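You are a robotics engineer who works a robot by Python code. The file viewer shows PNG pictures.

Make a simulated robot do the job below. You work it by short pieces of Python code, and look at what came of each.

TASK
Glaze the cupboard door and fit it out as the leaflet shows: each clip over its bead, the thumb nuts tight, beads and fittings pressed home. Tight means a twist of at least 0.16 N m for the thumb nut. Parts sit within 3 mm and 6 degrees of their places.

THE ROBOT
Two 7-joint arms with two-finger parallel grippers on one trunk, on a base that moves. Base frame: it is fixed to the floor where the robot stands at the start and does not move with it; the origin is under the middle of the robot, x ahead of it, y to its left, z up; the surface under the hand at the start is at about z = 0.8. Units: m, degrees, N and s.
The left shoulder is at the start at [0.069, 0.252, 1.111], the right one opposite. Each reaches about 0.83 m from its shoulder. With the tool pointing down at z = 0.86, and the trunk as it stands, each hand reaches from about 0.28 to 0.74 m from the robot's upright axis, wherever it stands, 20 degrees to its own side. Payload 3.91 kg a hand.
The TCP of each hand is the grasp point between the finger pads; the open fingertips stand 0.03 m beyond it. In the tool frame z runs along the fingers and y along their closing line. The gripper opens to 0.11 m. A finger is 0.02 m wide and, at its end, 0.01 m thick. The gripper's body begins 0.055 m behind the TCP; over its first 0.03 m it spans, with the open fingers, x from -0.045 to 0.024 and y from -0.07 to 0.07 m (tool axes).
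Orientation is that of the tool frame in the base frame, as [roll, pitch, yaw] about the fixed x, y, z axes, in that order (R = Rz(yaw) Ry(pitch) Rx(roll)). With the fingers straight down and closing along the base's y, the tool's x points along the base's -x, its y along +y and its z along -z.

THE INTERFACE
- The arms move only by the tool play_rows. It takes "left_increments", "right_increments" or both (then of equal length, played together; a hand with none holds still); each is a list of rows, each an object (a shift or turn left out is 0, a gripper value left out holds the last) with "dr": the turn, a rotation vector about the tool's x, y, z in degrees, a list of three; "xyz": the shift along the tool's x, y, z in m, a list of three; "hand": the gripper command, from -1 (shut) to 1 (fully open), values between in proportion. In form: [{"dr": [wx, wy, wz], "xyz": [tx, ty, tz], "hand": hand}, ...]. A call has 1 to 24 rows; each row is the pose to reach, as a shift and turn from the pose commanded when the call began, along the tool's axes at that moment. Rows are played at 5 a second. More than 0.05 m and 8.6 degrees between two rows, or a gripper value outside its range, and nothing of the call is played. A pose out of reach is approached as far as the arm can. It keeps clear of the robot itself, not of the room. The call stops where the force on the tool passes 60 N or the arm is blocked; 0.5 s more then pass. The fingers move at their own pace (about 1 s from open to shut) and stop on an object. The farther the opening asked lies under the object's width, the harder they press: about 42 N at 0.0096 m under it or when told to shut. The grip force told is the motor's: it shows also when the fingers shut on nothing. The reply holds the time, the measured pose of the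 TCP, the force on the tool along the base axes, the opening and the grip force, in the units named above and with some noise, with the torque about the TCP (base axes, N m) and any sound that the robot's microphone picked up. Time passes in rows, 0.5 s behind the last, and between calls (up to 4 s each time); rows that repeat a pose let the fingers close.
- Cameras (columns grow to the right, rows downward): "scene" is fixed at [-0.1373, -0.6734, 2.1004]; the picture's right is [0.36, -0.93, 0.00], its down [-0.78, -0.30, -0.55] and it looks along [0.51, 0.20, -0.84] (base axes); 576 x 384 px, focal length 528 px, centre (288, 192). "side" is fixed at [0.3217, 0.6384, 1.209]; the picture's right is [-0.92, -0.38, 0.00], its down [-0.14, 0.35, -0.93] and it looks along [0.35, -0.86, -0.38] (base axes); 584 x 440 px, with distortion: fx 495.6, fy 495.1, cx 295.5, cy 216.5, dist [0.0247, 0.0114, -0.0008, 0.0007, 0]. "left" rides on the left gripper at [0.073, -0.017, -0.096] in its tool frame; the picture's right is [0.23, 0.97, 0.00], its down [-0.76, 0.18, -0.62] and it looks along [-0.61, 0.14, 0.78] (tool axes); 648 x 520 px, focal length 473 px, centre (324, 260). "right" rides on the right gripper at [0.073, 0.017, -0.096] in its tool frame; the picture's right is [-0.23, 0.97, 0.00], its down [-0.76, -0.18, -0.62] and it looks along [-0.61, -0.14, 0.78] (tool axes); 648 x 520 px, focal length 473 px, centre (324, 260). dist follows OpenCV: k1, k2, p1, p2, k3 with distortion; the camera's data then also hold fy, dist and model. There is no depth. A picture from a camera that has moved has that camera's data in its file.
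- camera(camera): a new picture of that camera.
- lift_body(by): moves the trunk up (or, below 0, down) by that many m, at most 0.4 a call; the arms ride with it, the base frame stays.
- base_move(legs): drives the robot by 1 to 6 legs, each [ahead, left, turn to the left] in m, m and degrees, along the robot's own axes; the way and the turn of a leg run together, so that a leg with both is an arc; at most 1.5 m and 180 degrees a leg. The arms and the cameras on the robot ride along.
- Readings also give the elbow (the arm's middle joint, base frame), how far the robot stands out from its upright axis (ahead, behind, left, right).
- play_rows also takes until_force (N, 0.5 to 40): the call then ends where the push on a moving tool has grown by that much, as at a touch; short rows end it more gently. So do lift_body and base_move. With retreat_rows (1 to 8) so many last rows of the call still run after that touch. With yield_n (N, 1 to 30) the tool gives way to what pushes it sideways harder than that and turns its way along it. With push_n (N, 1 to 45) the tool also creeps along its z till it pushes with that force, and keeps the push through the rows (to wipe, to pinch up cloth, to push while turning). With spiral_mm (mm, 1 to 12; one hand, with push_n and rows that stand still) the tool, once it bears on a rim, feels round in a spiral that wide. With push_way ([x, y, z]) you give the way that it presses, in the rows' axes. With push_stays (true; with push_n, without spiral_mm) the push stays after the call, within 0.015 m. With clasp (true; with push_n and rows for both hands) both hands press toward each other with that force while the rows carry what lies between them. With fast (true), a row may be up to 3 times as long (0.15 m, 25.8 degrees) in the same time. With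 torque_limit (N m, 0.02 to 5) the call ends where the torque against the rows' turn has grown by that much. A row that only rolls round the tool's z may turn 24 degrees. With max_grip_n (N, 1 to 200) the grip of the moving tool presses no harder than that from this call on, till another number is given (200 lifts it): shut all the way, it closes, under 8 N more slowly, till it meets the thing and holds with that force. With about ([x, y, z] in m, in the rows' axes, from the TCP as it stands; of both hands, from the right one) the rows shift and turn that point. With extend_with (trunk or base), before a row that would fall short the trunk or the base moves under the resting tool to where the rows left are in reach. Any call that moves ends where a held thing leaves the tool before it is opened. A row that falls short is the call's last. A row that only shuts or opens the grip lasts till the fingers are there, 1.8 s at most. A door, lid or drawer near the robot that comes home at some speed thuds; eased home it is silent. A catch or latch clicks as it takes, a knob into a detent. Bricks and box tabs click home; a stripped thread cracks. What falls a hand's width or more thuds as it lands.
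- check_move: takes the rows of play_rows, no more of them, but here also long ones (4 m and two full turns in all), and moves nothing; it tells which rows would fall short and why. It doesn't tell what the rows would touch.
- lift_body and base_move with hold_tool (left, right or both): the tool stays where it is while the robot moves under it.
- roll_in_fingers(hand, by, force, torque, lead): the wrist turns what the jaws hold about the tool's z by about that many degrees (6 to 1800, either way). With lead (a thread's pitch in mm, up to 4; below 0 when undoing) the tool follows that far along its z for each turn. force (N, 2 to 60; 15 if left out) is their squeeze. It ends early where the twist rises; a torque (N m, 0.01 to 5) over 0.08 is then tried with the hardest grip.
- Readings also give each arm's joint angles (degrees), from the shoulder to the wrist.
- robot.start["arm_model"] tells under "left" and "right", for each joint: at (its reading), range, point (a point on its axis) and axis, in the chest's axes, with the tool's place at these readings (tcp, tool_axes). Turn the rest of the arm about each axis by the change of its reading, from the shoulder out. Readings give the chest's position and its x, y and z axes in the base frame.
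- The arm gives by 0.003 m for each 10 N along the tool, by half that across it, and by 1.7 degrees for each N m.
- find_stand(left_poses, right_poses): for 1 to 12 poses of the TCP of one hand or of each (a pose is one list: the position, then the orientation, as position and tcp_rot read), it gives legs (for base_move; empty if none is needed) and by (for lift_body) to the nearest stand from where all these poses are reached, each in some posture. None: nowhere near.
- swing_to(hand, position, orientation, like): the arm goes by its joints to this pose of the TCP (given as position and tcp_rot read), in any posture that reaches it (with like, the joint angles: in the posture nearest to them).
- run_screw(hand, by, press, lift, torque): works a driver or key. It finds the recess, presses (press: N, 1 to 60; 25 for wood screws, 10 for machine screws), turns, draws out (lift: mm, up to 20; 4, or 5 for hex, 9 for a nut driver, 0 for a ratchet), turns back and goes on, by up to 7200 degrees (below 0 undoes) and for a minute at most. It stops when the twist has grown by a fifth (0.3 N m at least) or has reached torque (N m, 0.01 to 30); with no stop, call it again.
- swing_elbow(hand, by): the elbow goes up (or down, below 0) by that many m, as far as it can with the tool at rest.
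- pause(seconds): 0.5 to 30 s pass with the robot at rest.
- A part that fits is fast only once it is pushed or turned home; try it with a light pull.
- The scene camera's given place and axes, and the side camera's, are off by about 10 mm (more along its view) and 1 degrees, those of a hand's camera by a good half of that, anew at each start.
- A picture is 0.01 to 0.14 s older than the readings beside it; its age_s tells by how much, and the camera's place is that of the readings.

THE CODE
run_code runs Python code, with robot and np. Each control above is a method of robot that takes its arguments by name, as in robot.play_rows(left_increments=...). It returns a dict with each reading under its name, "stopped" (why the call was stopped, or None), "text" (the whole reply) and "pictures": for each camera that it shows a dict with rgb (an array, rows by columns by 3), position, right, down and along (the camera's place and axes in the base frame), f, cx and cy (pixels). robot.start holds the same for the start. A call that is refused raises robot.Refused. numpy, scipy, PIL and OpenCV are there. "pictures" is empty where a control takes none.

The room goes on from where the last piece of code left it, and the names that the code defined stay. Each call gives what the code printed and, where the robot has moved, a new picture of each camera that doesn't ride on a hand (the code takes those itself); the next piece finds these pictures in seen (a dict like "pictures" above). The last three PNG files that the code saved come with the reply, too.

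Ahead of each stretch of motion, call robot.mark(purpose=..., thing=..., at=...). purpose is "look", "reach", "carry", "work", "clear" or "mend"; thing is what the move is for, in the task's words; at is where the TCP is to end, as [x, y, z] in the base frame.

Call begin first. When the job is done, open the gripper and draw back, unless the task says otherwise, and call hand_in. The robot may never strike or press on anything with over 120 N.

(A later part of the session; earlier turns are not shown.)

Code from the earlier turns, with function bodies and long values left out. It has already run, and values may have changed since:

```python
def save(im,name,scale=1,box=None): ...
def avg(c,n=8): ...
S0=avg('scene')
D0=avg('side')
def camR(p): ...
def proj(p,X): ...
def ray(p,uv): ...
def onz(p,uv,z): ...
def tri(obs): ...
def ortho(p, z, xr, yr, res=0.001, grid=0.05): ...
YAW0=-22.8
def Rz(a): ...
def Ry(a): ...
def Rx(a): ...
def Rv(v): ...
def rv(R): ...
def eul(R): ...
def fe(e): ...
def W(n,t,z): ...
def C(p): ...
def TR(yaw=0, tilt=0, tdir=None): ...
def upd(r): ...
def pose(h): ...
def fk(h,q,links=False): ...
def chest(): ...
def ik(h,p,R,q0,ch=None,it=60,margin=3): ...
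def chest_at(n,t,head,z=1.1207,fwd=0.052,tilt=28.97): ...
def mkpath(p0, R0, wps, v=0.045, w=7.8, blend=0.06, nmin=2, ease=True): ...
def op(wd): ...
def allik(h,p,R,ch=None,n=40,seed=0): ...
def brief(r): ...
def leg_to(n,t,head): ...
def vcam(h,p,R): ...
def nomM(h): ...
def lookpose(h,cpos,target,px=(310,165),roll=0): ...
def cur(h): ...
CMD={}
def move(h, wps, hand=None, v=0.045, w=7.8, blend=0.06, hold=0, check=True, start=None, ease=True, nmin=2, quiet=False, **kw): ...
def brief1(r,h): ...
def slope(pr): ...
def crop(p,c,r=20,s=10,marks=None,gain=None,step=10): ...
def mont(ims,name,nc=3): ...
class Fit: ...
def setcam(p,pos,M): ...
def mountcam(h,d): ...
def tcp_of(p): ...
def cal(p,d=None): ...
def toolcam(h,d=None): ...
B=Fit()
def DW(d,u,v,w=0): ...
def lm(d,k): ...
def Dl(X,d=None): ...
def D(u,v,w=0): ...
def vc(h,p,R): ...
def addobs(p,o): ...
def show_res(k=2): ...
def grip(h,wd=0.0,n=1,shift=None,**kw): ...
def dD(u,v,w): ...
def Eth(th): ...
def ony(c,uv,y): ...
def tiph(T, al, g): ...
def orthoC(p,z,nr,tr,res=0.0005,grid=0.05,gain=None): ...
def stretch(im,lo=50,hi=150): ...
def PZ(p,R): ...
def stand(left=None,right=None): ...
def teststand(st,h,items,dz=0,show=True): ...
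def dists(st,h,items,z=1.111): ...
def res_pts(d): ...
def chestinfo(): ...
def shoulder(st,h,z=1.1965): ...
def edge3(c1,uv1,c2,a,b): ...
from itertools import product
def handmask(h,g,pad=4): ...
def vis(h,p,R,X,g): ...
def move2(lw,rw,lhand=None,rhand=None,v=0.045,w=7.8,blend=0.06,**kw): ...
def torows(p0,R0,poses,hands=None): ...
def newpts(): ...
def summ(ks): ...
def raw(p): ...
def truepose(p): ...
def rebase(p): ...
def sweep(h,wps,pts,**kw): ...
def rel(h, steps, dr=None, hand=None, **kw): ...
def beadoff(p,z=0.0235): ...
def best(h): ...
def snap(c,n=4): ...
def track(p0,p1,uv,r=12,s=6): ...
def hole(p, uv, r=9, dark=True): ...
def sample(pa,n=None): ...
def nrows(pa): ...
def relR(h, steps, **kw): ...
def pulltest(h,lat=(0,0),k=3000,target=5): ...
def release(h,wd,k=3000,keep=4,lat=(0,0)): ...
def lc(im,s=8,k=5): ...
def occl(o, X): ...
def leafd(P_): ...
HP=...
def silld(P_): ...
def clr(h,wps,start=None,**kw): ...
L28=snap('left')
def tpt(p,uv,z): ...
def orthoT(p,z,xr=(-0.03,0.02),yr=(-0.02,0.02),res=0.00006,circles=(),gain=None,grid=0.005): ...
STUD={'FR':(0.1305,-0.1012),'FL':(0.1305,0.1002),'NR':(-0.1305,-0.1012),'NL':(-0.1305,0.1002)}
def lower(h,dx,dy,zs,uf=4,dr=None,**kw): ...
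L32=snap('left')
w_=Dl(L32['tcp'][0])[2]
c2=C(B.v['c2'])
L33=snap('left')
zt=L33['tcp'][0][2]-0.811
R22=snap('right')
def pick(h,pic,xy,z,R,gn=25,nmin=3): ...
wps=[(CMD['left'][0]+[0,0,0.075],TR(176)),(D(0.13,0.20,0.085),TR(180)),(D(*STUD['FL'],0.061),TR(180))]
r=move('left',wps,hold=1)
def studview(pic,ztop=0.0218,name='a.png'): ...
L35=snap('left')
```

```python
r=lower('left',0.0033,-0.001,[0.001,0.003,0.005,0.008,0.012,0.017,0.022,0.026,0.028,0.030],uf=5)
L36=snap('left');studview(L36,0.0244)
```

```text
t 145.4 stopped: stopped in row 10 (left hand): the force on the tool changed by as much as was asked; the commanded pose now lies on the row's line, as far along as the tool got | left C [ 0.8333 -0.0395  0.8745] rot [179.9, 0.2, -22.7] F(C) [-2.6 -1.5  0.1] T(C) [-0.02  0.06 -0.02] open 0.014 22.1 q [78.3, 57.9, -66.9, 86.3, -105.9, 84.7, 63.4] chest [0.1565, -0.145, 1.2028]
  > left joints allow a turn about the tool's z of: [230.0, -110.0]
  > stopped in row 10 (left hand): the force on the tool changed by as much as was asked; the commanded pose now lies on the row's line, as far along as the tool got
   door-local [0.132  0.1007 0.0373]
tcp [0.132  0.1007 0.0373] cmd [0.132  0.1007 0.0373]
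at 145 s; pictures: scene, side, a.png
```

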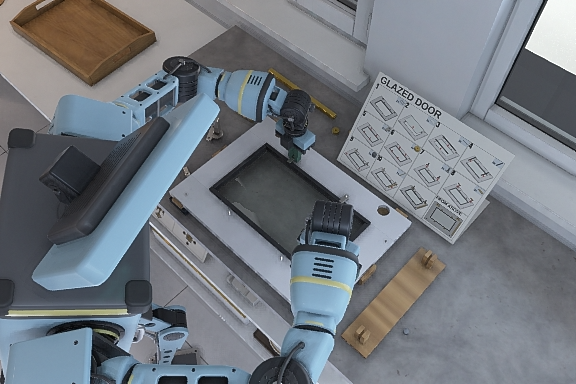

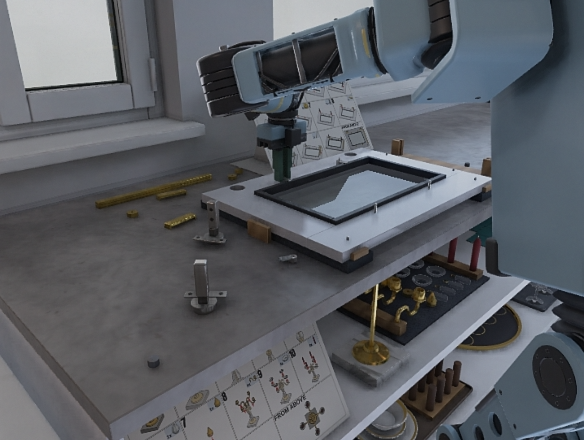

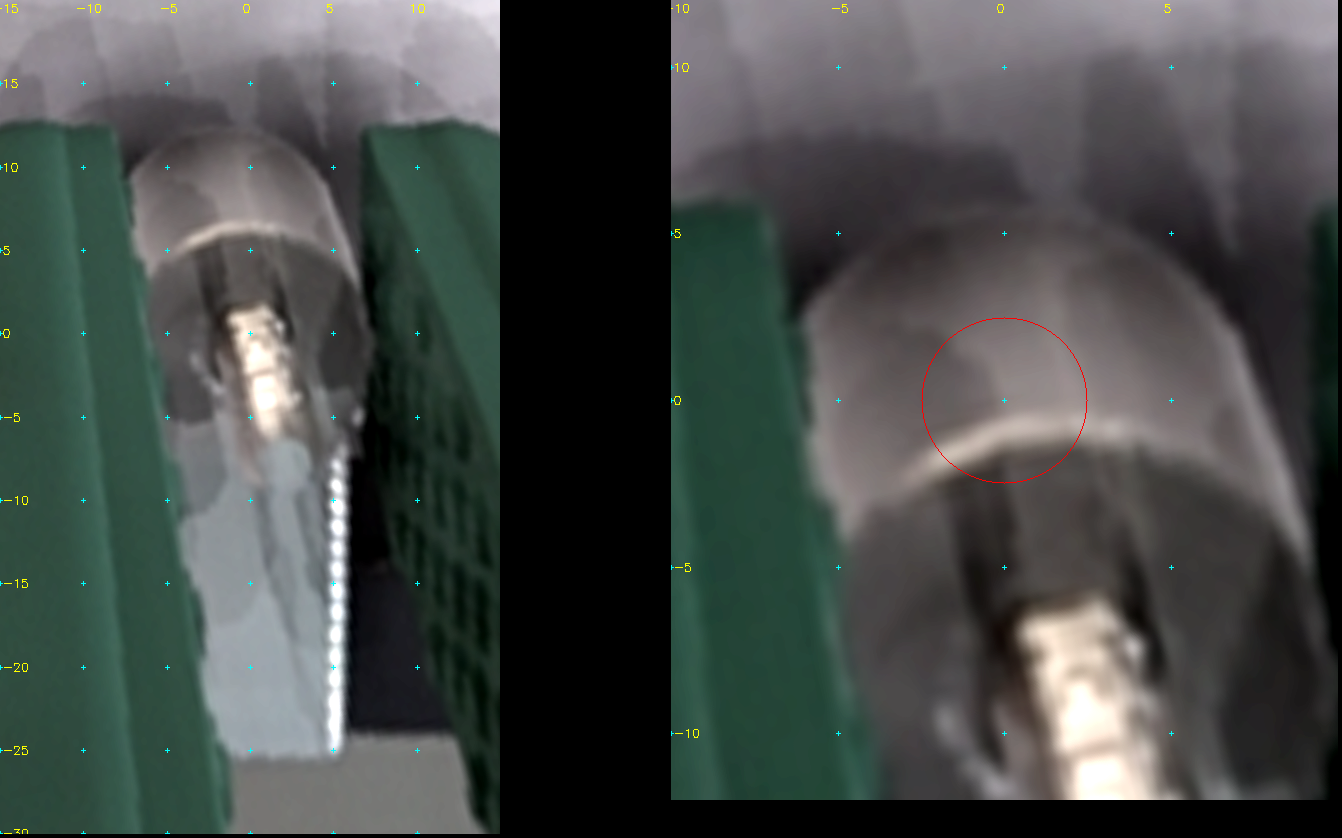

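```python
sd=snap('side',16);sc=snap('scene',16)
for uv in((230.2,163.7),(253.5,158.2),(268,162.5),(263,175.2)): print(C(onz(cal(sd),uv,0.803)).round(3))
print('scene base corner',C(onz(cal(sc),(489.5,202),0.803)).round(3),C(onz(cal(sc),(453,245),0.803)).round(3))
print('corner in L28',C(onz(cal(L28),(568,42),0.80)).round(3),C(onz(cal(L28),(573,52),0.806)).round(3))
ns=np.arange(1.16,0.92,-0.002);ts=np.arange(-0.05,-0.62,-0.002);N_,T_=np.meshgrid(ns,ts,indexing='ij');X=np.stack([N_,T_,np.full_like(N_,0.812)],-1)
im=np.zeros(N_.shape+(3,),np.uint8);im[...,0]=255*~occl(cal(sd)['position'],X);im[...,1]=255*~occl(cal(sc)['position'],X);save(im,'a.png',3)
a=sd['rgb'][70:200,340:540];save(np.clip((a.astype(float)-40)*2.0,0,255).astype(np.uint8),'b.png',7)
save(crop(L28,(590,40),58,7,gain='auto'),'c.png')
```

```text
[ 1.126 -0.115  0.803]
[ 1.123 -0.2    0.803]
[ 1.061 -0.201  0.803]
[ 0.984 -0.112  0.803]
scene base corner [ 1.131 -0.537  0.803] [ 0.94  -0.539  0.803]
corner in L28 [ 0.941 -0.118  0.8  ] [ 0.94  -0.117  0.806]
at 145 s; pictures: a.png, b.png, c.png
```

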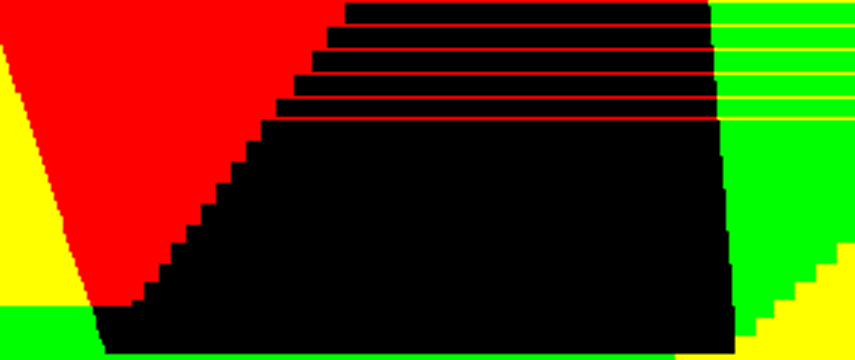

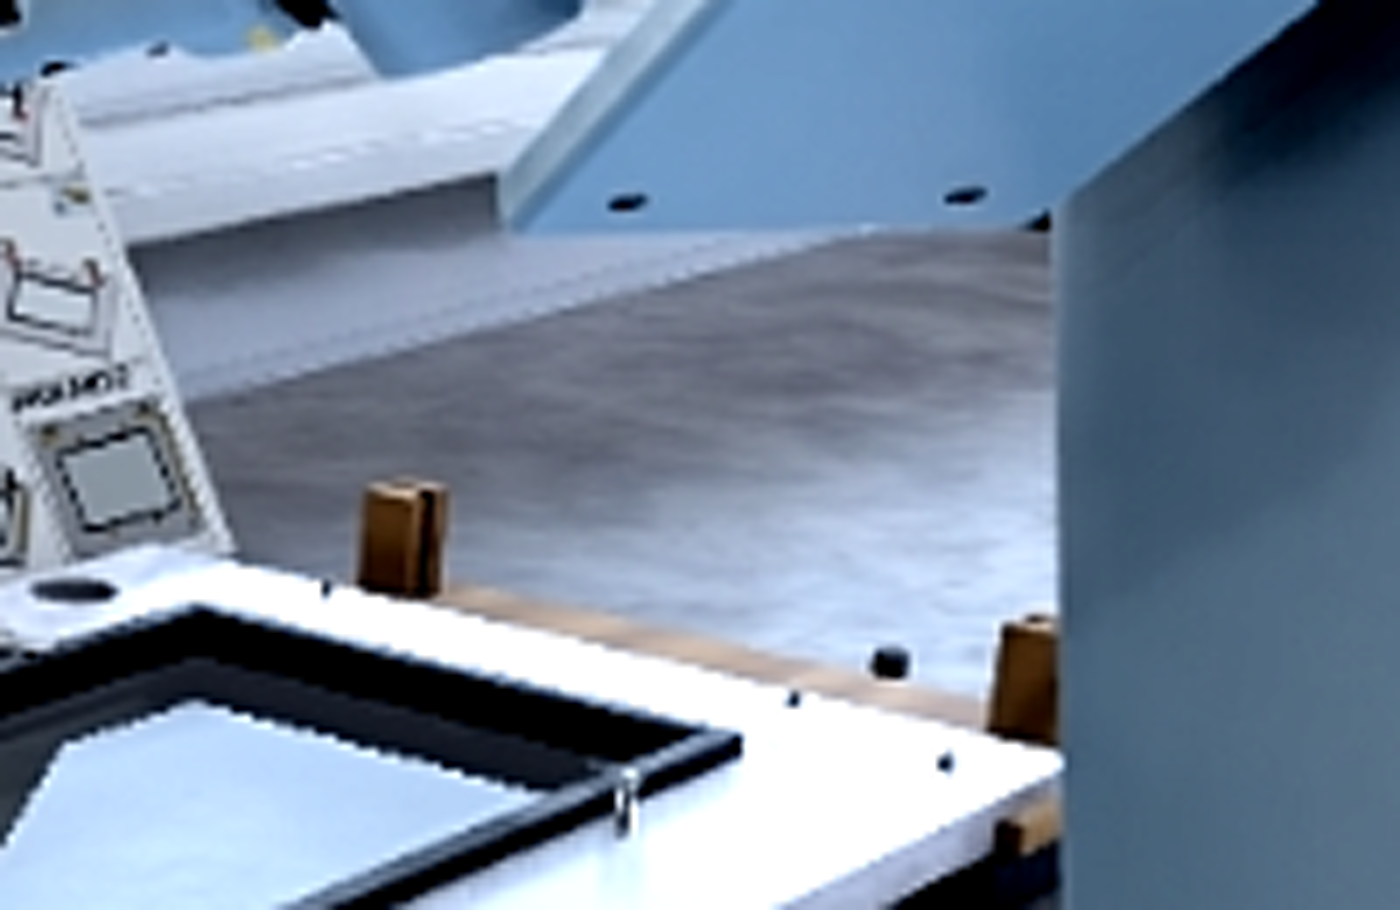

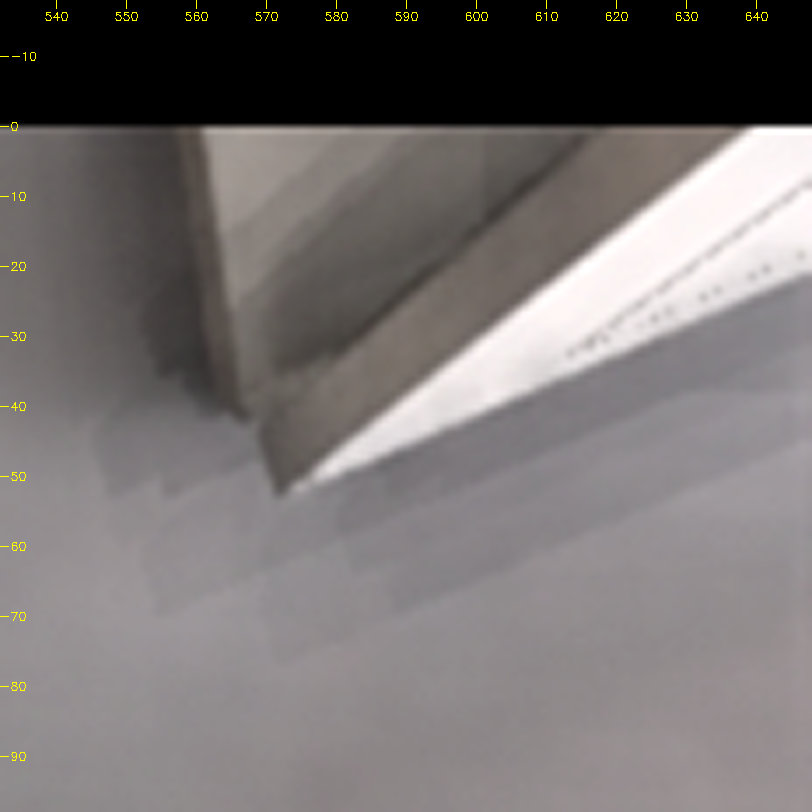

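```python
print(robot.start['text'][:1500]);print(list(robot.start.keys()))
S_=[v for k,v in globals().items() if isinstance(v,dict) and 'rgb' in v and v['rgb'].shape[:2]==(384,576)]
print(len(S_))
save(np.clip(S0['rgb'][120:384,0:340]*1.3,0,255).astype(np.uint8),'a.png',4.5)
save(np.clip(D0['rgb'][180:440,300:584]*1.6,0,255).astype(np.uint8),'b.png',5)
```

```text
time: 0.0
left_position: [0.4328, -0.0063, 1.1355]
left_tcp_rot: [179.9, -0.1, -179.8]
left_contact_force: [-0.1, 0.5, 0.1]
left_wrist_torque: [-0.03, 0.01, 0.03]
left_opening: 0.11
left_gripper_force: 0.0
left_joint angles: [139.6, 10.3, -77.3, 89.9, -69.0, 105.5, -95.1]
left_elbow: [0.3768, 0.2827, 1.2316]
right_position: [0.3265, -0.3928, 1.1573]
right_tcp_rot: [179.9, 0.0, 179.9]
right_contact_force: [0.9, 0.0, 0.3]
right_wrist_torque: [-0.01, 0.05, 0.0]
right_opening: 0.1102
right_gripper_force: 0.1
right_joint angles: [36.3, 113.8, 24.1, 118.8, -53.0, 103.5, -143.0]
right_elbow: [0.0768, -0.5526, 1.257]
trunk travel left (down, up): [-0.375, 0.139]
robot x, y, heading: [-0.0005, -0.0003, -0.0]
stands out: [0.481, 0.3, 0.347, 0.631]
chest position: [0.052, -0.0001, 1.1207]
chest axes: [[0.8749, 0.0, -0.4843], [0.0, 1.0, 0.0], [0.4843, 0.0, 0.8749]]
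['stopped', 'text', 'time', 'left_position', 'left_tcp_rot', 'left_contact_force', 'left_wrist_torque', 'left_opening', 'left_gripper_force', 'left_joint angles', 'left_elbow', 'right_position', 'right_tcp_rot', 'right_contact_force', 'right_wrist_torque', 'right_opening', 'right_gripper_force', 'right_joint angles', 'right_elbow', 'trunk travel left (down, up)', 'robot x, y, heading', 'stands out', 'chest position', 'chest axes', 'pictures', 'arm_model']
13
at 145 s; pictures: a.png, b.png
```

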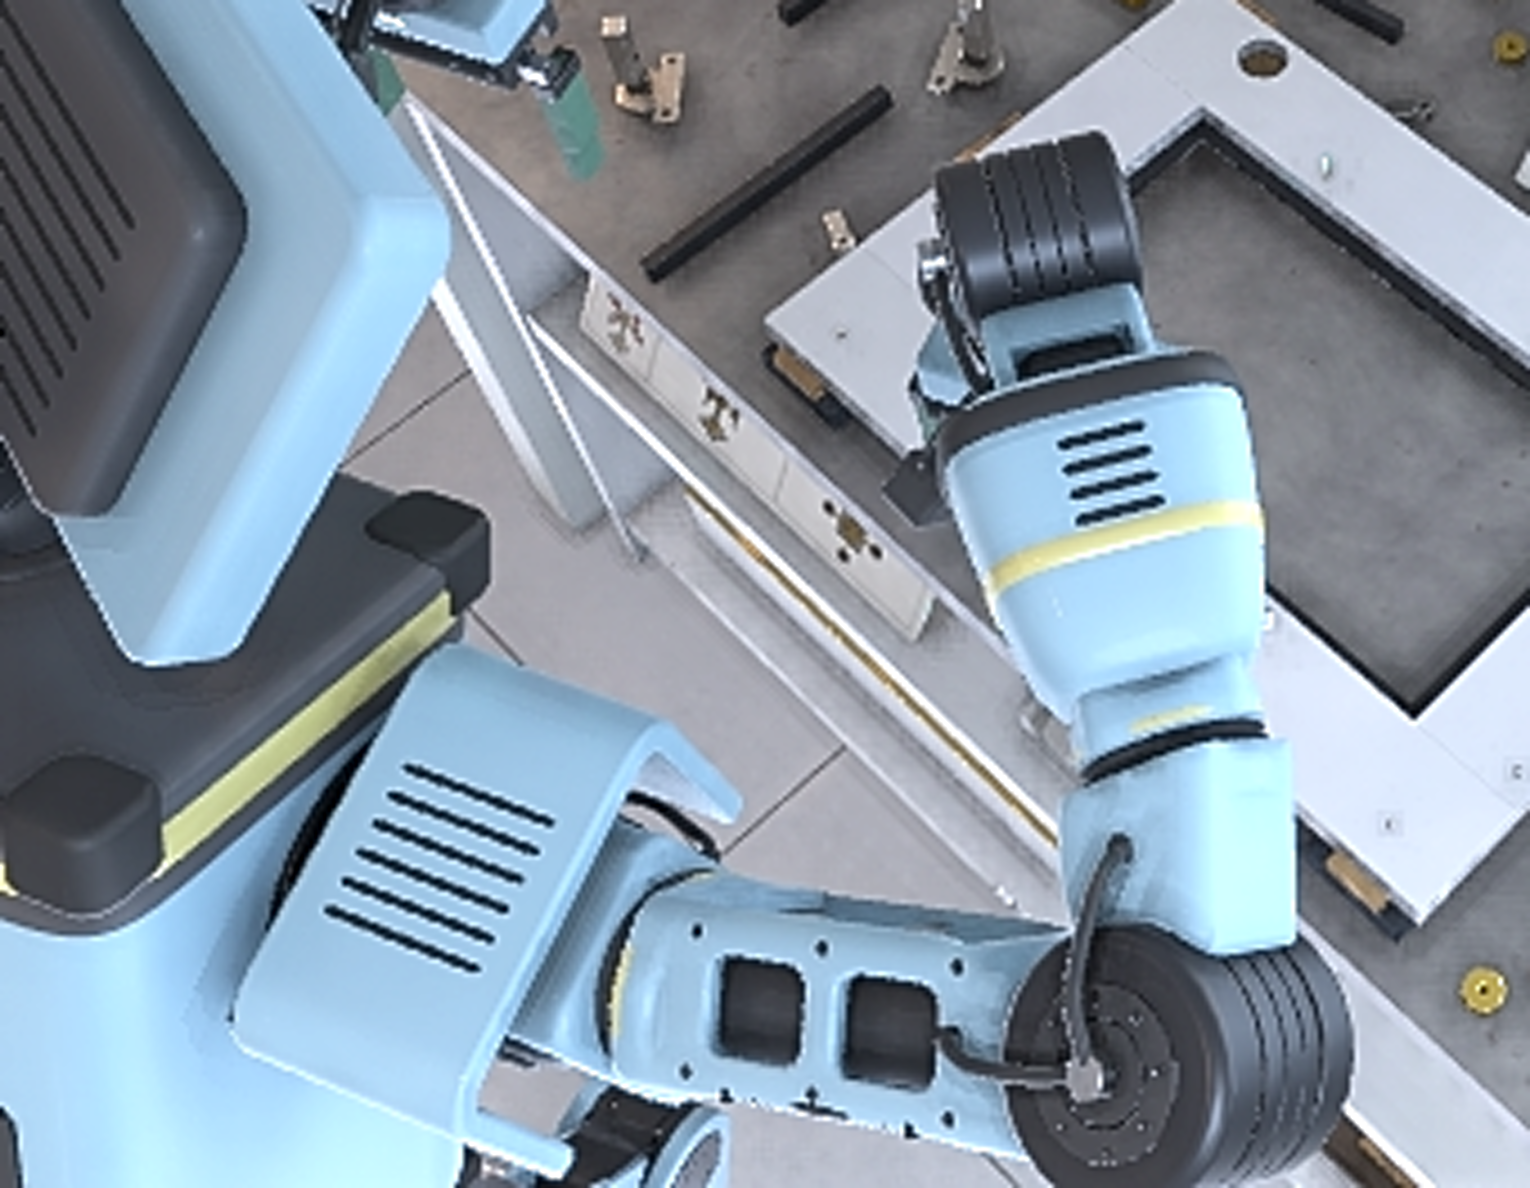

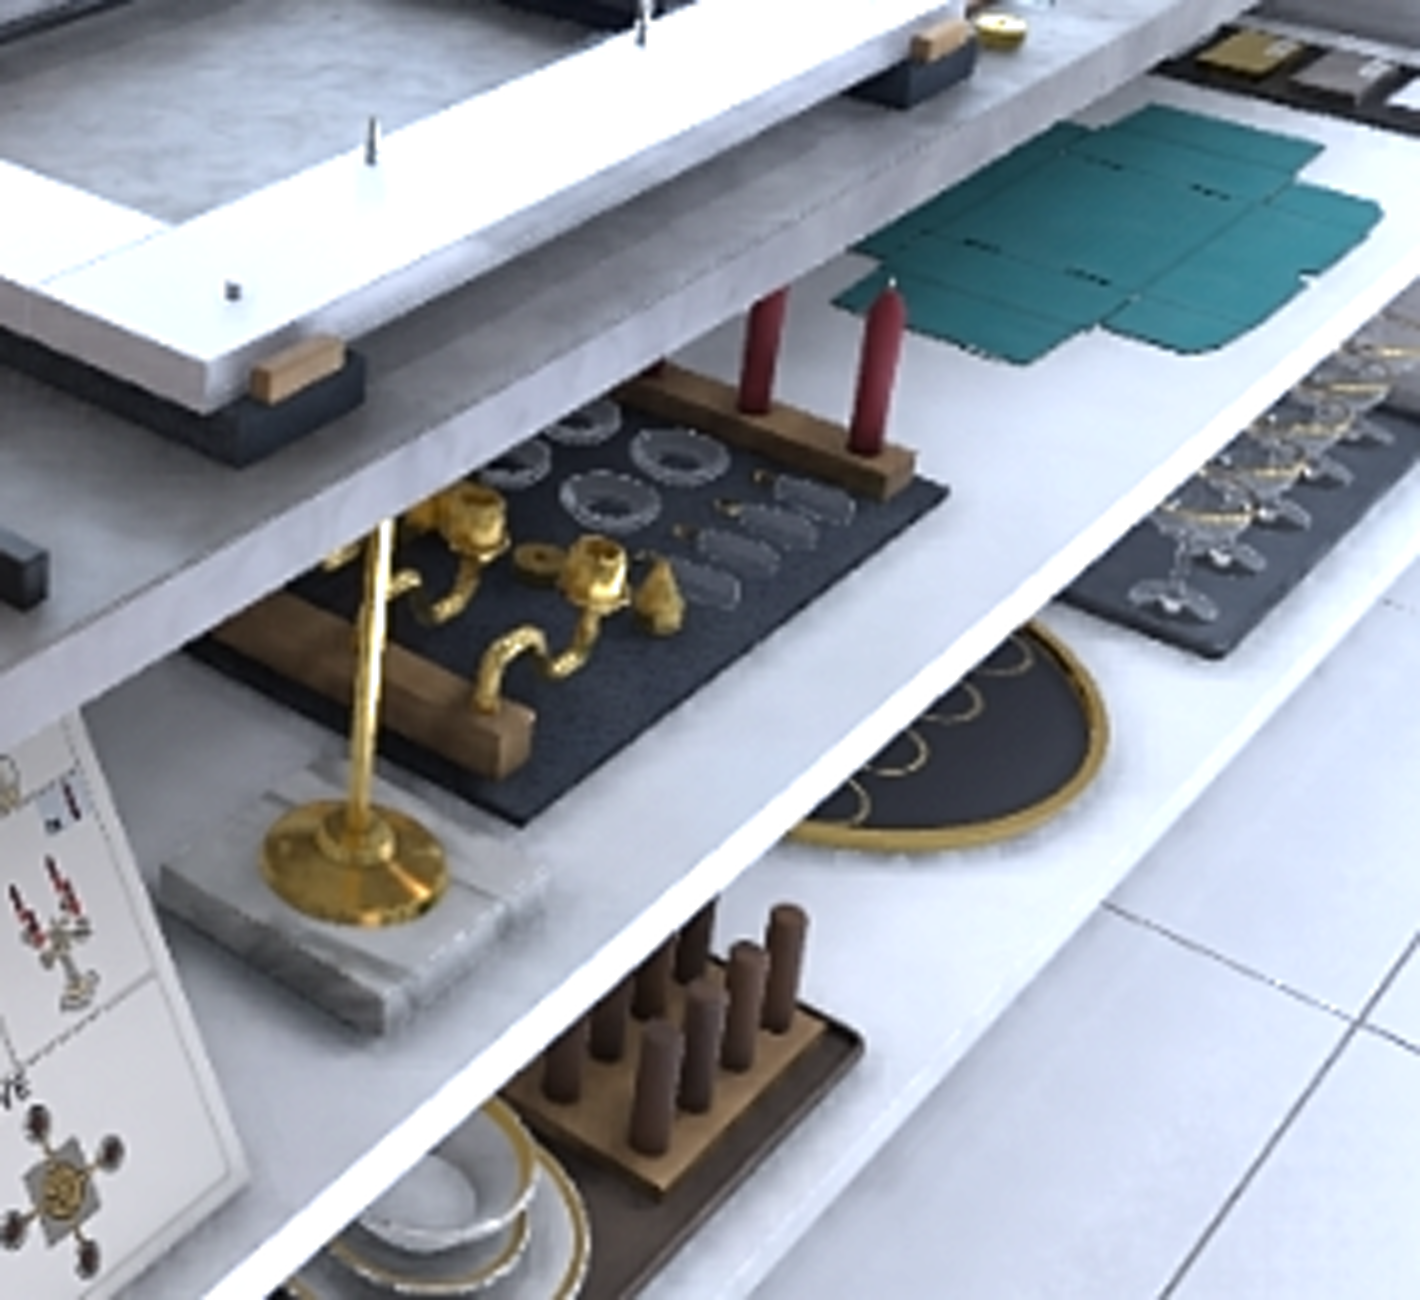

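```python
G=np.array([[n,t,0.81] for n in np.arange(0.958,1.07,0.008) for t in np.arange(-0.125,-0.197,-0.01)]);Gw=G@Rz(YAW0).T
hm={g:handmask('left',g) for g in(0.026,0.1)}
def seen_frac(p,R,g):
    c=vc('left',p,R);o=C(c['position']);uv=proj(c,Gw)
    ok=(uv[:,0]>3)&(uv[:,0]<645)&(uv[:,1]>3)&(uv[:,1]<517)
    ok[ok]=hm[g][uv[ok][:,1].astype(int),uv[ok][:,0].astype(int)]==0
    s=(-0.117-G[:,1])/(o[1]-G[:,1]);Q=G+(o-G)*s[:,None]
    ok&=Q[:,0]>0.947+(Q[:,2]-0.806)*0.62
    return ok.mean()
out=[];shl=np.array([0.369,0.117,1.197])
for n,t,z,yaw,tilt in product((0.93,0.95,0.97,0.99),(-0.06,-0.03,0,0.03),(0.87,0.9),(200,215,230,245,260),(0,12,24)):
    for td in((0,) if tilt==0 else(0,-45,-90)):
        p=W(n,t,z);R=TR(yaw,tilt,td)
        if np.linalg.norm(C(p-R[:,2]*0.19)-shl)>0.615: continue
        if leafd((p+HP['left']@R.T)@Rz(YAW0)).min()<0.025: continue
        out.append((round(seen_frac(p,R,0.026),2),n,t,z,yaw,tilt,td))
out.sort(key=lambda x:(-x[0],x[4]+x[5]));print(out[:15])
```

```text
[(np.float64(0.99), 0.99, 0.03, 0.87, 200, 24, -45), (np.float64(0.98), 0.97, 0, 0.9, 200, 24, -90), (np.float64(0.98), 0.97, 0.03, 0.9, 215, 24, -90), (np.float64(0.95), 0.95, 0, 0.9, 215, 24, -90), (np.float64(0.94), 0.97, 0, 0.87, 200, 24, -45), (np.float64(0.94), 0.97, 0.03, 0.9, 200, 24, -45), (np.float64(0.94), 0.97, 0.03, 0.9, 200, 24, -90), (np.float64(0.93), 0.99, 0, 0.87, 200, 24, -45), (np.float64(0.93), 0.95, -0.03, 0.9, 215, 24, -90), (np.float64(0.93), 0.95, 0.03, 0.9, 215, 24, -90), (np.float64(0.93), 0.97, 0, 0.9, 215, 24, -90), (np.float64(0.92), 0.99, 0, 0.9, 200, 12, -45), (np.float64(0.92), 0.99, 0.03, 0.9, 200, 24, -45), (np.float64(0.92), 0.95, 0.03, 0.87, 215, 24, -45), (np.float64(0.92), 0.93, 0.03, 0.9, 230, 24, -90)]
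at 145 s; pictures: none, as the robot has not moved
```

```python
robot.mark(purpose='clear',thing='clip',at=[float(x) for x in CMD['left'][0]+[0,0,0.04]])
r=grip('left',0.026);CMD['left']=best('left')
wps=[(CMD['left'][0]+[0,0,0.04],TR(180)),(W(0.97,0.0,0.90),TR(200,24,-90))]
clr('left',wps)
robot.mark(purpose='look',thing='clip',at=[float(x) for x in wps[-1][0]])
r=move('left',wps)
L37=snap('left');save(np.clip(L37['rgb']*1.5,0,255).astype(np.uint8),'a.png',2)
```

```text
t 145.9 stopped: None | left C [ 0.835  -0.0385  0.8744] rot [179.9, 0.2, -22.7] F(C) [ 0.1 -0.7 -0.9] T(C) [-0.    0.01  0.01] open 0.0261 0.0 q [78.3, 58.0, -66.8, 86.2, -105.9, 84.7, 63.3] chest [0.157, -0.1449, 1.2028]
  > left joints allow a turn about the tool's z of: [230.0, -110.0]
min leaflet (np.float64(1.73), 0.084) min sill/wall (np.float64(2.0), 0.063) rows 7
t 147.6 stopped: None | left C [ 0.9696 -0.0004  0.9015] rot [157.6, 8.0, -4.2] F(C) [ 0.1  0.  -0.2] T(C) [ 0.01 -0.03 -0.01] open 0.0261 0.1 q [81.5, 52.1, -54.5, 45.6, -88.8, 76.4, 43.3] chest [0.1569, -0.1449, 1.2028]
  > left joints allow a turn about the tool's z of: [210.0, -130.0]
at 148 s; pictures: scene, side, a.png
```

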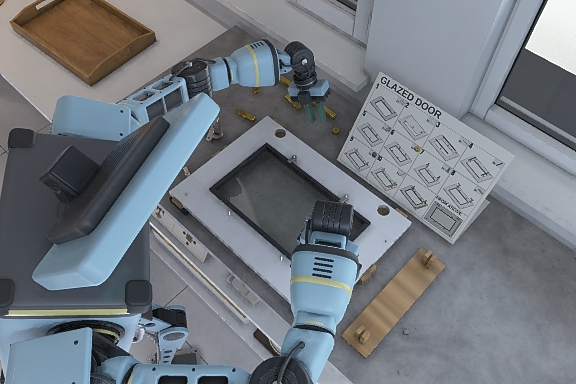

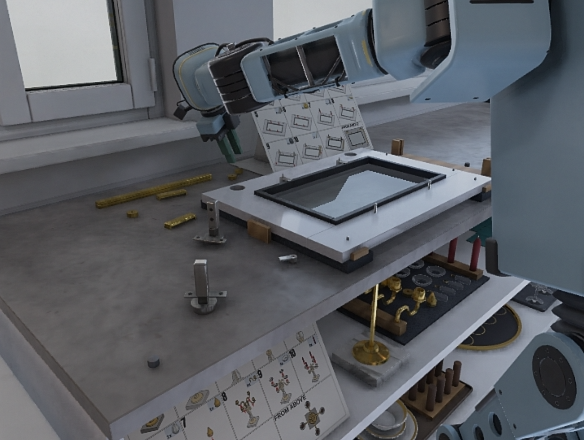

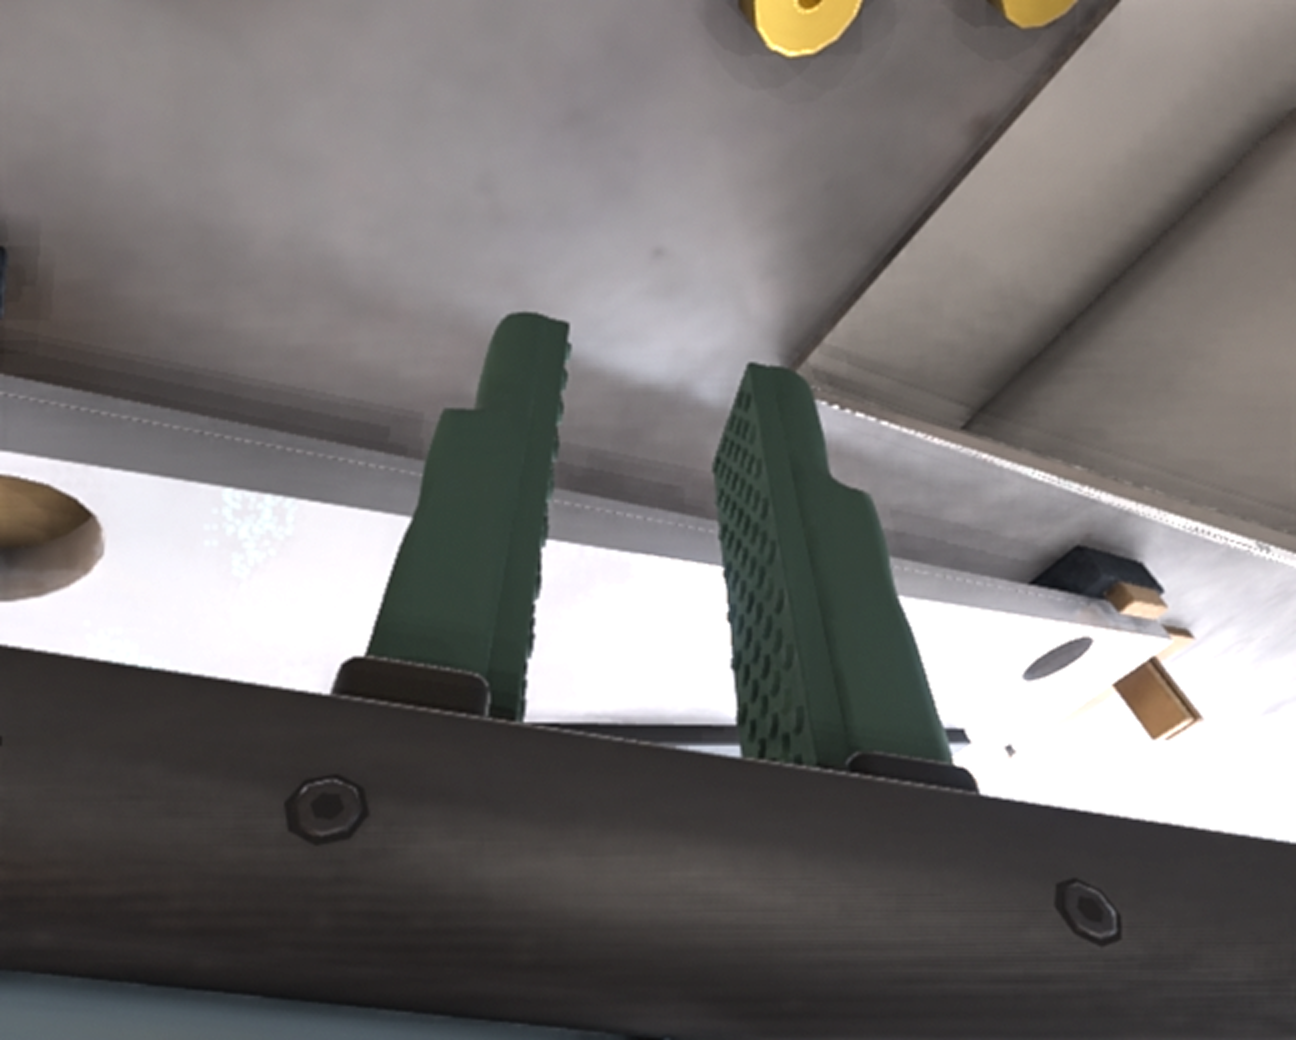

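```python
print(C(B.v['c1']))
CMD['left']=best('left');CMD['right']=best('right')
c1=C(B.v['c1'])
lw=[(W(0.88,0.06,0.915),TR(165,8,-90)),(W(0.66,0.135,0.895),TR(85)),(W(c1[0],c1[1],0.86),TR(65))]
def chk(h,wps,start=None,**kw):
    p0,R0=start or CMD[h];ps=sample(mkpath(p0,R0,wps,**kw));n=len(ps)
    if n>24: ps=ps[1::2]+[ps[-1]]
    t=robot.check_move(**{h+'_increments':torows(*CMD[h],ps)})['text'];print(h,n,'rows:',t[:600])
chk('left',lw)
def campose(h,cpos,R):
    m,M=mountcam(h,B.v);return W(*cpos)-R@m,R
pr_,Rr_=campose('right',(0.35,-0.30,0.821),TR(24,70));print(C(pr_))
rw=[(W(0.50,-0.33,0.96),TR(18,40)),(pr_,Rr_)]
chk('right',rw)
print(vis('right',pr_,Rr_,[W(n,t,0.806) for n in(0.54,0.58,0.85) for t in(-0.34,-0.2,-0.05,0.06)],0.11))
sweep('right',rw,[(0,0.06,0.03),(0,-0.06,0.03),(0.106,0.02,-0.11),(0.024,-0.07,-0.055)])
```

```text
[0.5891 0.1691 0.8106]
left 21 rows: every row is in reach
[ 0.4514 -0.2731  0.8474]
right 12 rows: every row is in reach
[(22, 133, True), (388, 55, True), (656, -1, False), (802, -32, False), (47, 136, True), (351, 70, True), (588, 19, True), (723, -10, False), (108, 143, True), (250, 111, True), (381, 81, True), (466, 62, True)]
0.11 [[0.538, -0.333, 1.037], [0.56, -0.45, 1.037], [0.425, -0.395, 1.163], [0.528, -0.467, 1.118]]
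0.3 [[0.53, -0.319, 1.016], [0.556, -0.436, 1.015], [0.405, -0.388, 1.126], [0.515, -0.456, 1.091]]
0.48 [[0.522, -0.305, 0.995], [0.551, -0.422, 0.993], [0.388, -0.381, 1.088], [0.502, -0.445, 1.064]]
0.67 [[0.514, -0.291, 0.974], [0.546, -0.407, 0.973], [0.372, -0.373, 1.048], [0.49, -0.434, 1.037]]
0.85 [[0.506, -0.278, 0.953], [0.541, -0.393, 0.952], [0.358, -0.365, 1.008], [0.479, -0.422, 1.009]]
1.05 [[0.497, -0.264, 0.931], [0.535, -0.378, 0.931], [0.346, -0.356, 0.966], [0.468, -0.411, 0.979]]
1.28 [[0.487, -0.25, 0.909], [0.528, -0.363, 0.908], [0.336, -0.347, 0.923], [0.456, -0.399, 0.947]]
1.51 [[0.477, -0.236, 0.886], [0.52, -0.348, 0.885], [0.327, -0.336, 0.879], [0.446, -0.388, 0.914]]
1.74 [[0.466, -0.222, 0.863], [0.512, -0.333, 0.863], [0.321, -0.325, 0.835], [0.436, -0.376, 0.881]]
1.9 [[0.458, -0.213, 0.847], [0.506, -0.323, 0.847], [0.317, -0.317, 0.805], [0.429, -0.367, 0.858]]
1.98 [[0.454, -0.208, 0.839], [0.502, -0.318, 0.839], [0.316, -0.313, 0.79], [0.426, -0.363, 0.847]]
2.0 [[0.453, -0.207, 0.837], [0.502, -0.316, 0.837], [0.316, -0.312, 0.785], [0.425, -0.361, 0.844]]
at 148 s; pictures: scene, side
```

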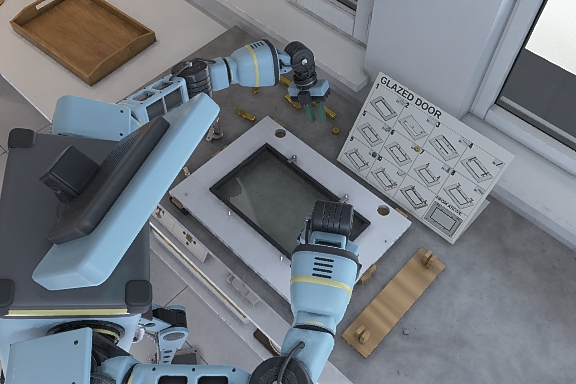

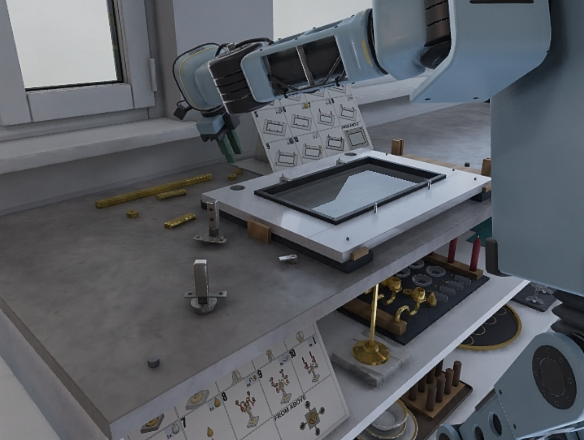

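```python
G2=np.array([[n,t,0.804] for n in(0.535,0.555,0.575,0.835,0.86) for t in np.arange(-0.335,0.065,0.02)]);G2w=G2@Rz(YAW0).T
hmR={g:handmask('right',g) for g in(0.11,0.04)}
def fing(g): return np.array([[x,s*(g/2+y),z] for s in(-1,1) for x in(-0.01,0.01) for y in(0,0.015) for z in(0.03,0,-0.05)])
out=[]
for n,t,z,yaw,tilt,g in product((0.29,0.31,0.33),(-0.36,-0.32,-0.28),(0.822,),(15,25,35,45),(55,62,68,75),(0.11,0.04)):
    p,R=campose('right',(n,t,z),TR(yaw,tilt));P_=(p+np.vstack([HP['right'],fing(g)])@R.T)@Rz(YAW0)
    if ((P_[:,0]>0.48)&(P_[:,2]<0.855)).any() or ((P_[:,0]>0.452)&(P_[:,2]<0.815)).any(): continue
    uv=proj(vc('right',p,R),G2w);ok=(uv[:,0]>3)&(uv[:,0]<645)&(uv[:,1]>3)&(uv[:,1]<517)
    ok[ok]=hmR[g][uv[ok][:,1].astype(int),uv[ok][:,0].astype(int)]==0
    out.append((round(float(ok.mean()),2),n,t,z,yaw,tilt,g))
out.sort(key=lambda x:(-x[0],x[5]));print(out[:14])
```

```text
[(1.0, 0.29, -0.36, 0.822, 35, 68, 0.11), (1.0, 0.29, -0.36, 0.822, 35, 68, 0.04), (1.0, 0.31, -0.36, 0.822, 35, 68, 0.11), (1.0, 0.31, -0.36, 0.822, 35, 68, 0.04), (0.99, 0.29, -0.32, 0.822, 35, 68, 0.11), (0.99, 0.29, -0.32, 0.822, 35, 68, 0.04), (0.99, 0.29, -0.28, 0.822, 25, 68, 0.11), (0.99, 0.29, -0.28, 0.822, 25, 68, 0.04), (0.99, 0.33, -0.36, 0.822, 35, 68, 0.04), (0.98, 0.31, -0.32, 0.822, 35, 68, 0.11), (0.98, 0.31, -0.32, 0.822, 35, 68, 0.04), (0.97, 0.33, -0.32, 0.822, 35, 68, 0.04), (0.96, 0.29, -0.32, 0.822, 25, 68, 0.11), (0.96, 0.29, -0.32, 0.822, 25, 68, 0.04)]
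at 148 s; pictures: none, as the robot has not moved
```

```python
pr_,Rr_=campose('right',(0.322,-0.35,0.822),TR(35,68));print(C(pr_))
rw=[(W(0.47,-0.335,0.95),TR(23,38)),(pr_,Rr_)]
chk('right',rw)
sweep('right',rw,[(0,0.035,0.03),(0,-0.035,0.03)])
sweep('left',lw,[(0,0,0.03)])
robot.mark(purpose='reach',thing='clip',at=[float(x) for x in W(c1[0],c1[1],0.833)])
r=move2(lw,rw,rhand=0.04)
L38=snap('left');R23=snap('right',8);zt=L38['tcp'][0][2]-0.811;print(C(L38['tcp'][0]))
save(orthoT(L38,zt,gain='auto'),'a.png');save(np.clip(R23['rgb']*1.4,0,255).astype(np.uint8),'b.png',2.5)
```

```text
[ 0.4171 -0.3038  0.8447]
right 12 rows: every row is in reach
0.11 [[0.538, -0.357, 1.036], [0.552, -0.426, 1.035]]
0.31 [[0.525, -0.344, 1.012], [0.541, -0.412, 1.011]]
0.5 [[0.511, -0.331, 0.988], [0.53, -0.398, 0.987]]
0.69 [[0.497, -0.317, 0.964], [0.519, -0.384, 0.963]]
0.88 [[0.483, -0.305, 0.941], [0.508, -0.37, 0.941]]
1.08 [[0.47, -0.293, 0.919], [0.498, -0.357, 0.918]]
1.3 [[0.458, -0.284, 0.898], [0.489, -0.347, 0.897]]
1.53 [[0.446, -0.276, 0.877], [0.48, -0.337, 0.876]]
1.75 [[0.434, -0.268, 0.857], [0.471, -0.327, 0.856]]
1.9 [[0.425, -0.263, 0.843], [0.464, -0.321, 0.842]]
1.98 [[0.421, -0.26, 0.836], [0.461, -0.317, 0.835]]
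2.0 [[0.42, -0.259, 0.834], [0.46, -0.316, 0.834]]
0.12 [[0.959, -0.005, 0.875]]
0.31 [[0.941, 0.008, 0.877]]
0.5 [[0.924, 0.021, 0.879]]
0.69 [[0.907, 0.035, 0.882]]
0.88 [[0.89, 0.047, 0.883]]
1.04 [[0.871, 0.058, 0.884]]
1.13 [[0.851, 0.066, 0.883]]
1.22 [[0.83, 0.073, 0.881]]
1.31 [[0.81, 0.081, 0.879]]
1.41 [[0.79, 0.088, 0.877]]
1.5 [[0.769, 0.095, 0.875]]
1.59 [[0.749, 0.103, 0.873]]
1.68 [[0.729, 0.11, 0.871]]
1.77 [[0.709, 0.117, 0.87]]
1.87 [[0.689, 0.125, 0.868]]
1.96 [[0.668, 0.133, 0.864]]
2.21 [[0.645, 0.143, 0.856]]
2.58 [[0.619, 0.155, 0.845]]
2.83 [[0.601, 0.163, 0.836]]
2.96 [[0.592, 0.168, 0.831]]
3.0 [[0.589, 0.169, 0.83]]
t 152.1 stopped: None
  left C [0.5899 0.1713 0.8591] rot [-179.8, 0.2, -138.0] F [-0.3, 0.0, -1.0] T [0.0, 0.0, -0.02] open 0.0261 0.1 q [53.0, 106.1, -81.4, 140.9, -121.9, 51.0, -29.9]
  right C [ 0.418  -0.303   0.8442] rot [-179.8, 68.1, -167.8] F [0.2, -0.2, 0.6] T [-0.01, 0.01, -0.01] open 0.0406 0.1 q [59.2, 51.3, -89.0, 119.8, -161.0, 6.6, -155.9]
  > left joints allow a turn about the tool's z of: [200.0, -210.0]
  > right joints allow a turn about the tool's z of: [360.0, -20.0]
[0.5902 0.1711 0.8583]
at 152 s; pictures: scene, side, a.png, b.png
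```

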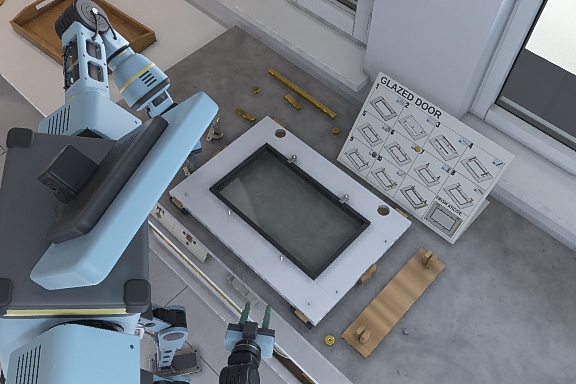

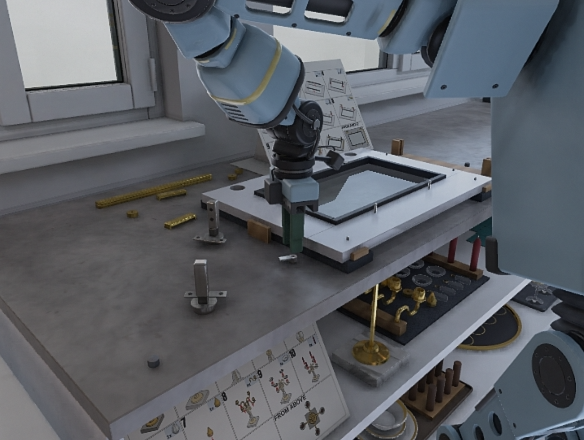

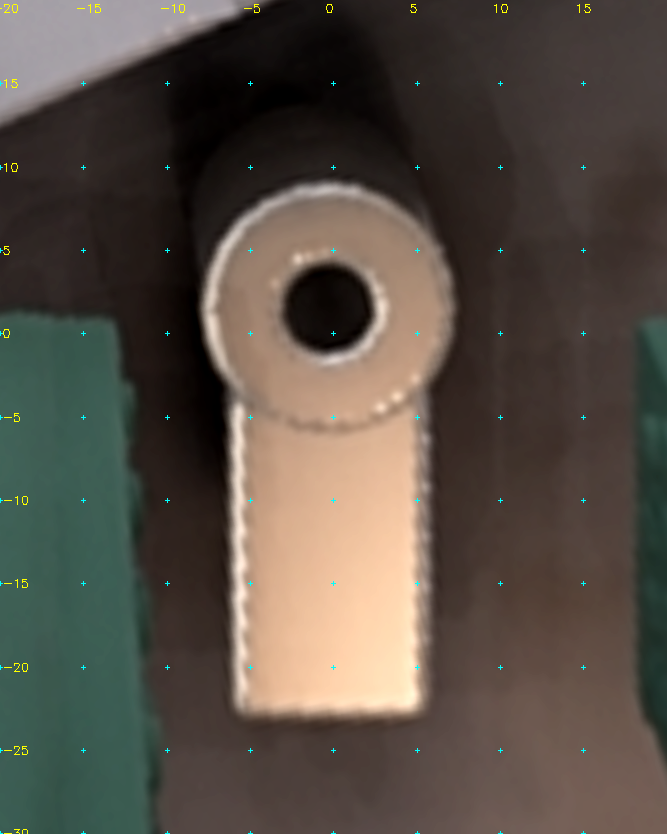

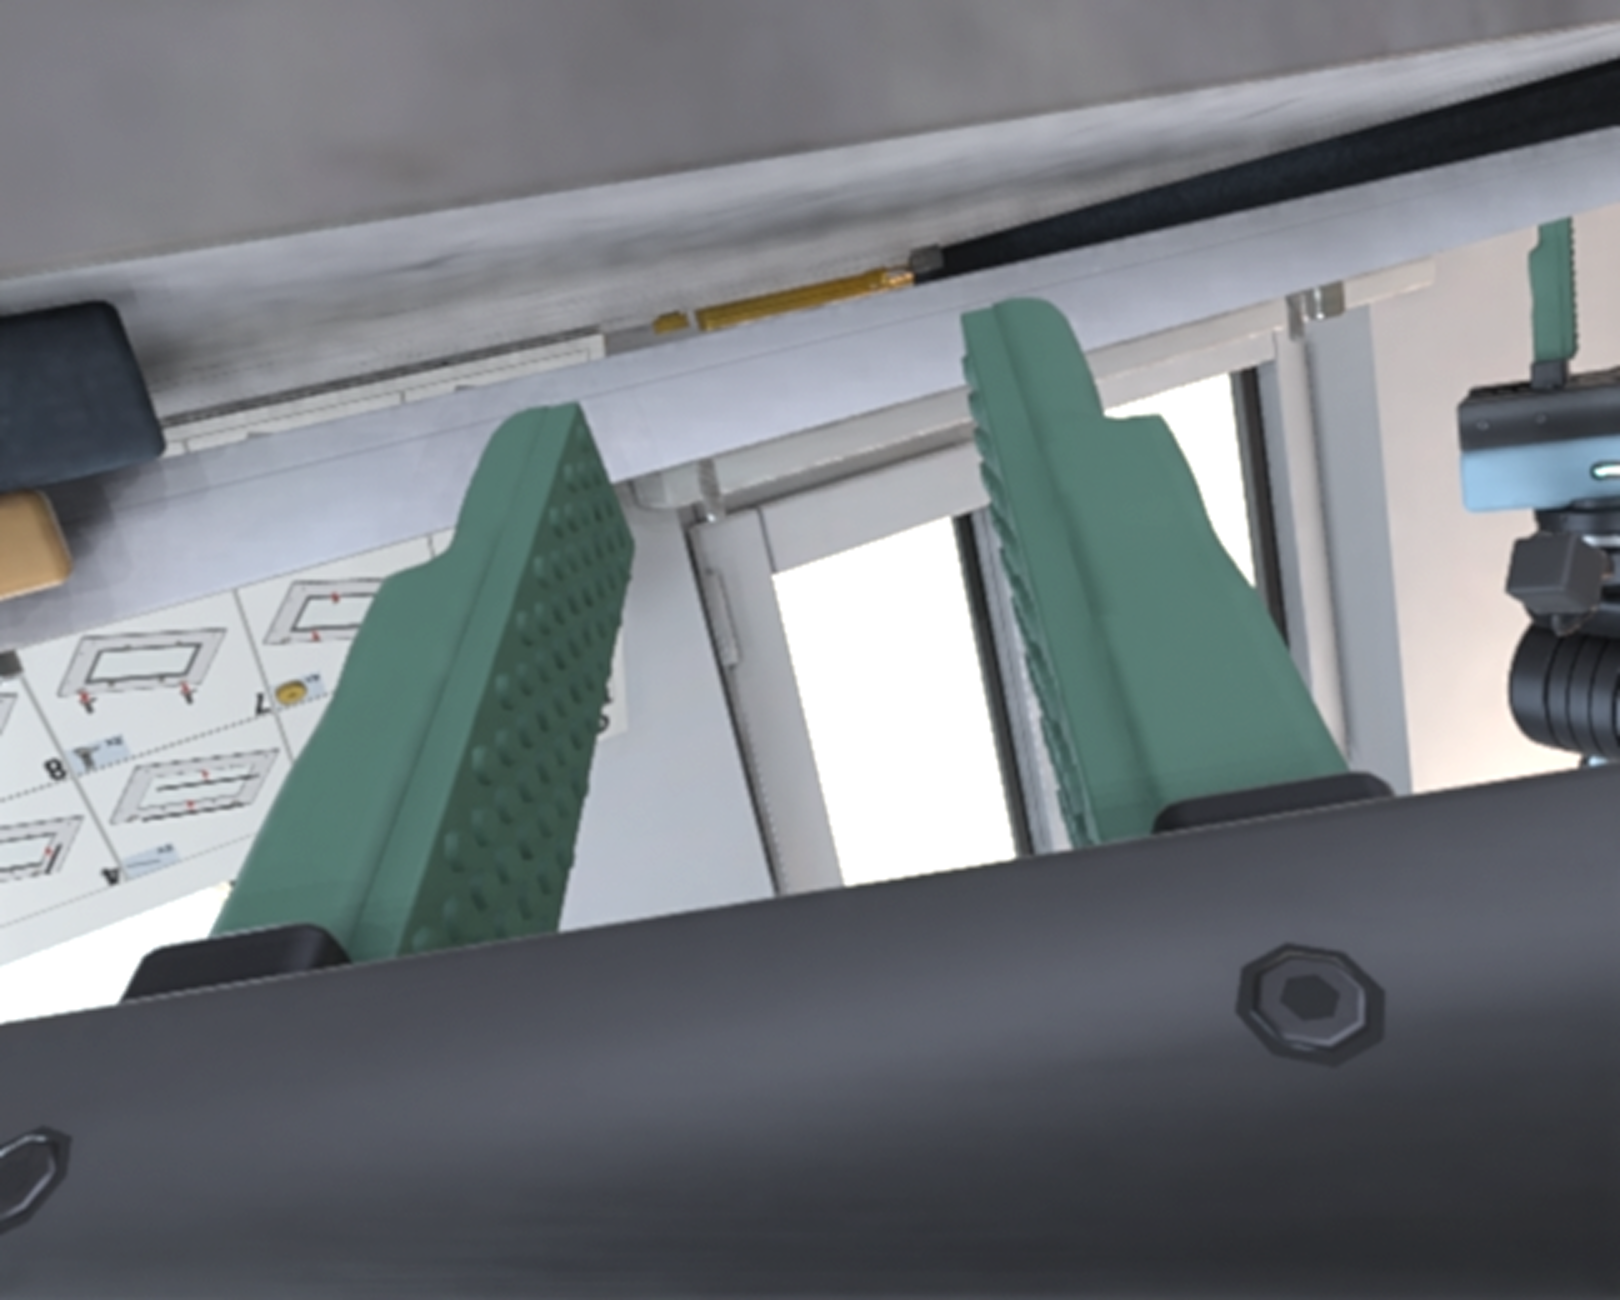

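```python
R23=snap('right',24)
save(crop(R23,(365,106),32,20,gain='auto',step=5),'a.png')
cr=cal(R23);print(C(cr['position']))
for uv in((371,98.5),(365,100),(377,98.5)): print(uv,C(onz(cr,uv,0.80)).round(3),np.degrees(np.arctan2(*C(ray(cr,uv))[1::-1])))
print(proj(cr,np.array([W(n,t,0.80) for n,t in((0.92,0.075),(0.9,0.075),(0.85,0.075),(0.8,0.075),(0.5,0.075),(1.018,0.14),(1.025,-0.042))])).round(1))
mont([crop(L37,(30,170),50,8,gain='auto'),crop(L28,(140,320),50,8,gain='auto')],'b.png',2)
```

```text
[ 0.3224 -0.3491  0.8213]
(371, 98.5) [0.836 0.023 0.8  ] 35.882658702317784
(365, 100) [0.843 0.018 0.8  ] 35.18505292917214
(377, 98.5) [0.875 0.061 0.8  ] 36.54732206573799
[[366.9 101.9]
 [374.9  99.7]
 [396.6  93.6]
 [421.4  86.6]
 [707.4   6.5]
 [365.2 104.5]
 [267.7 125.6]]
at 152 s; pictures: a.png, b.png
```

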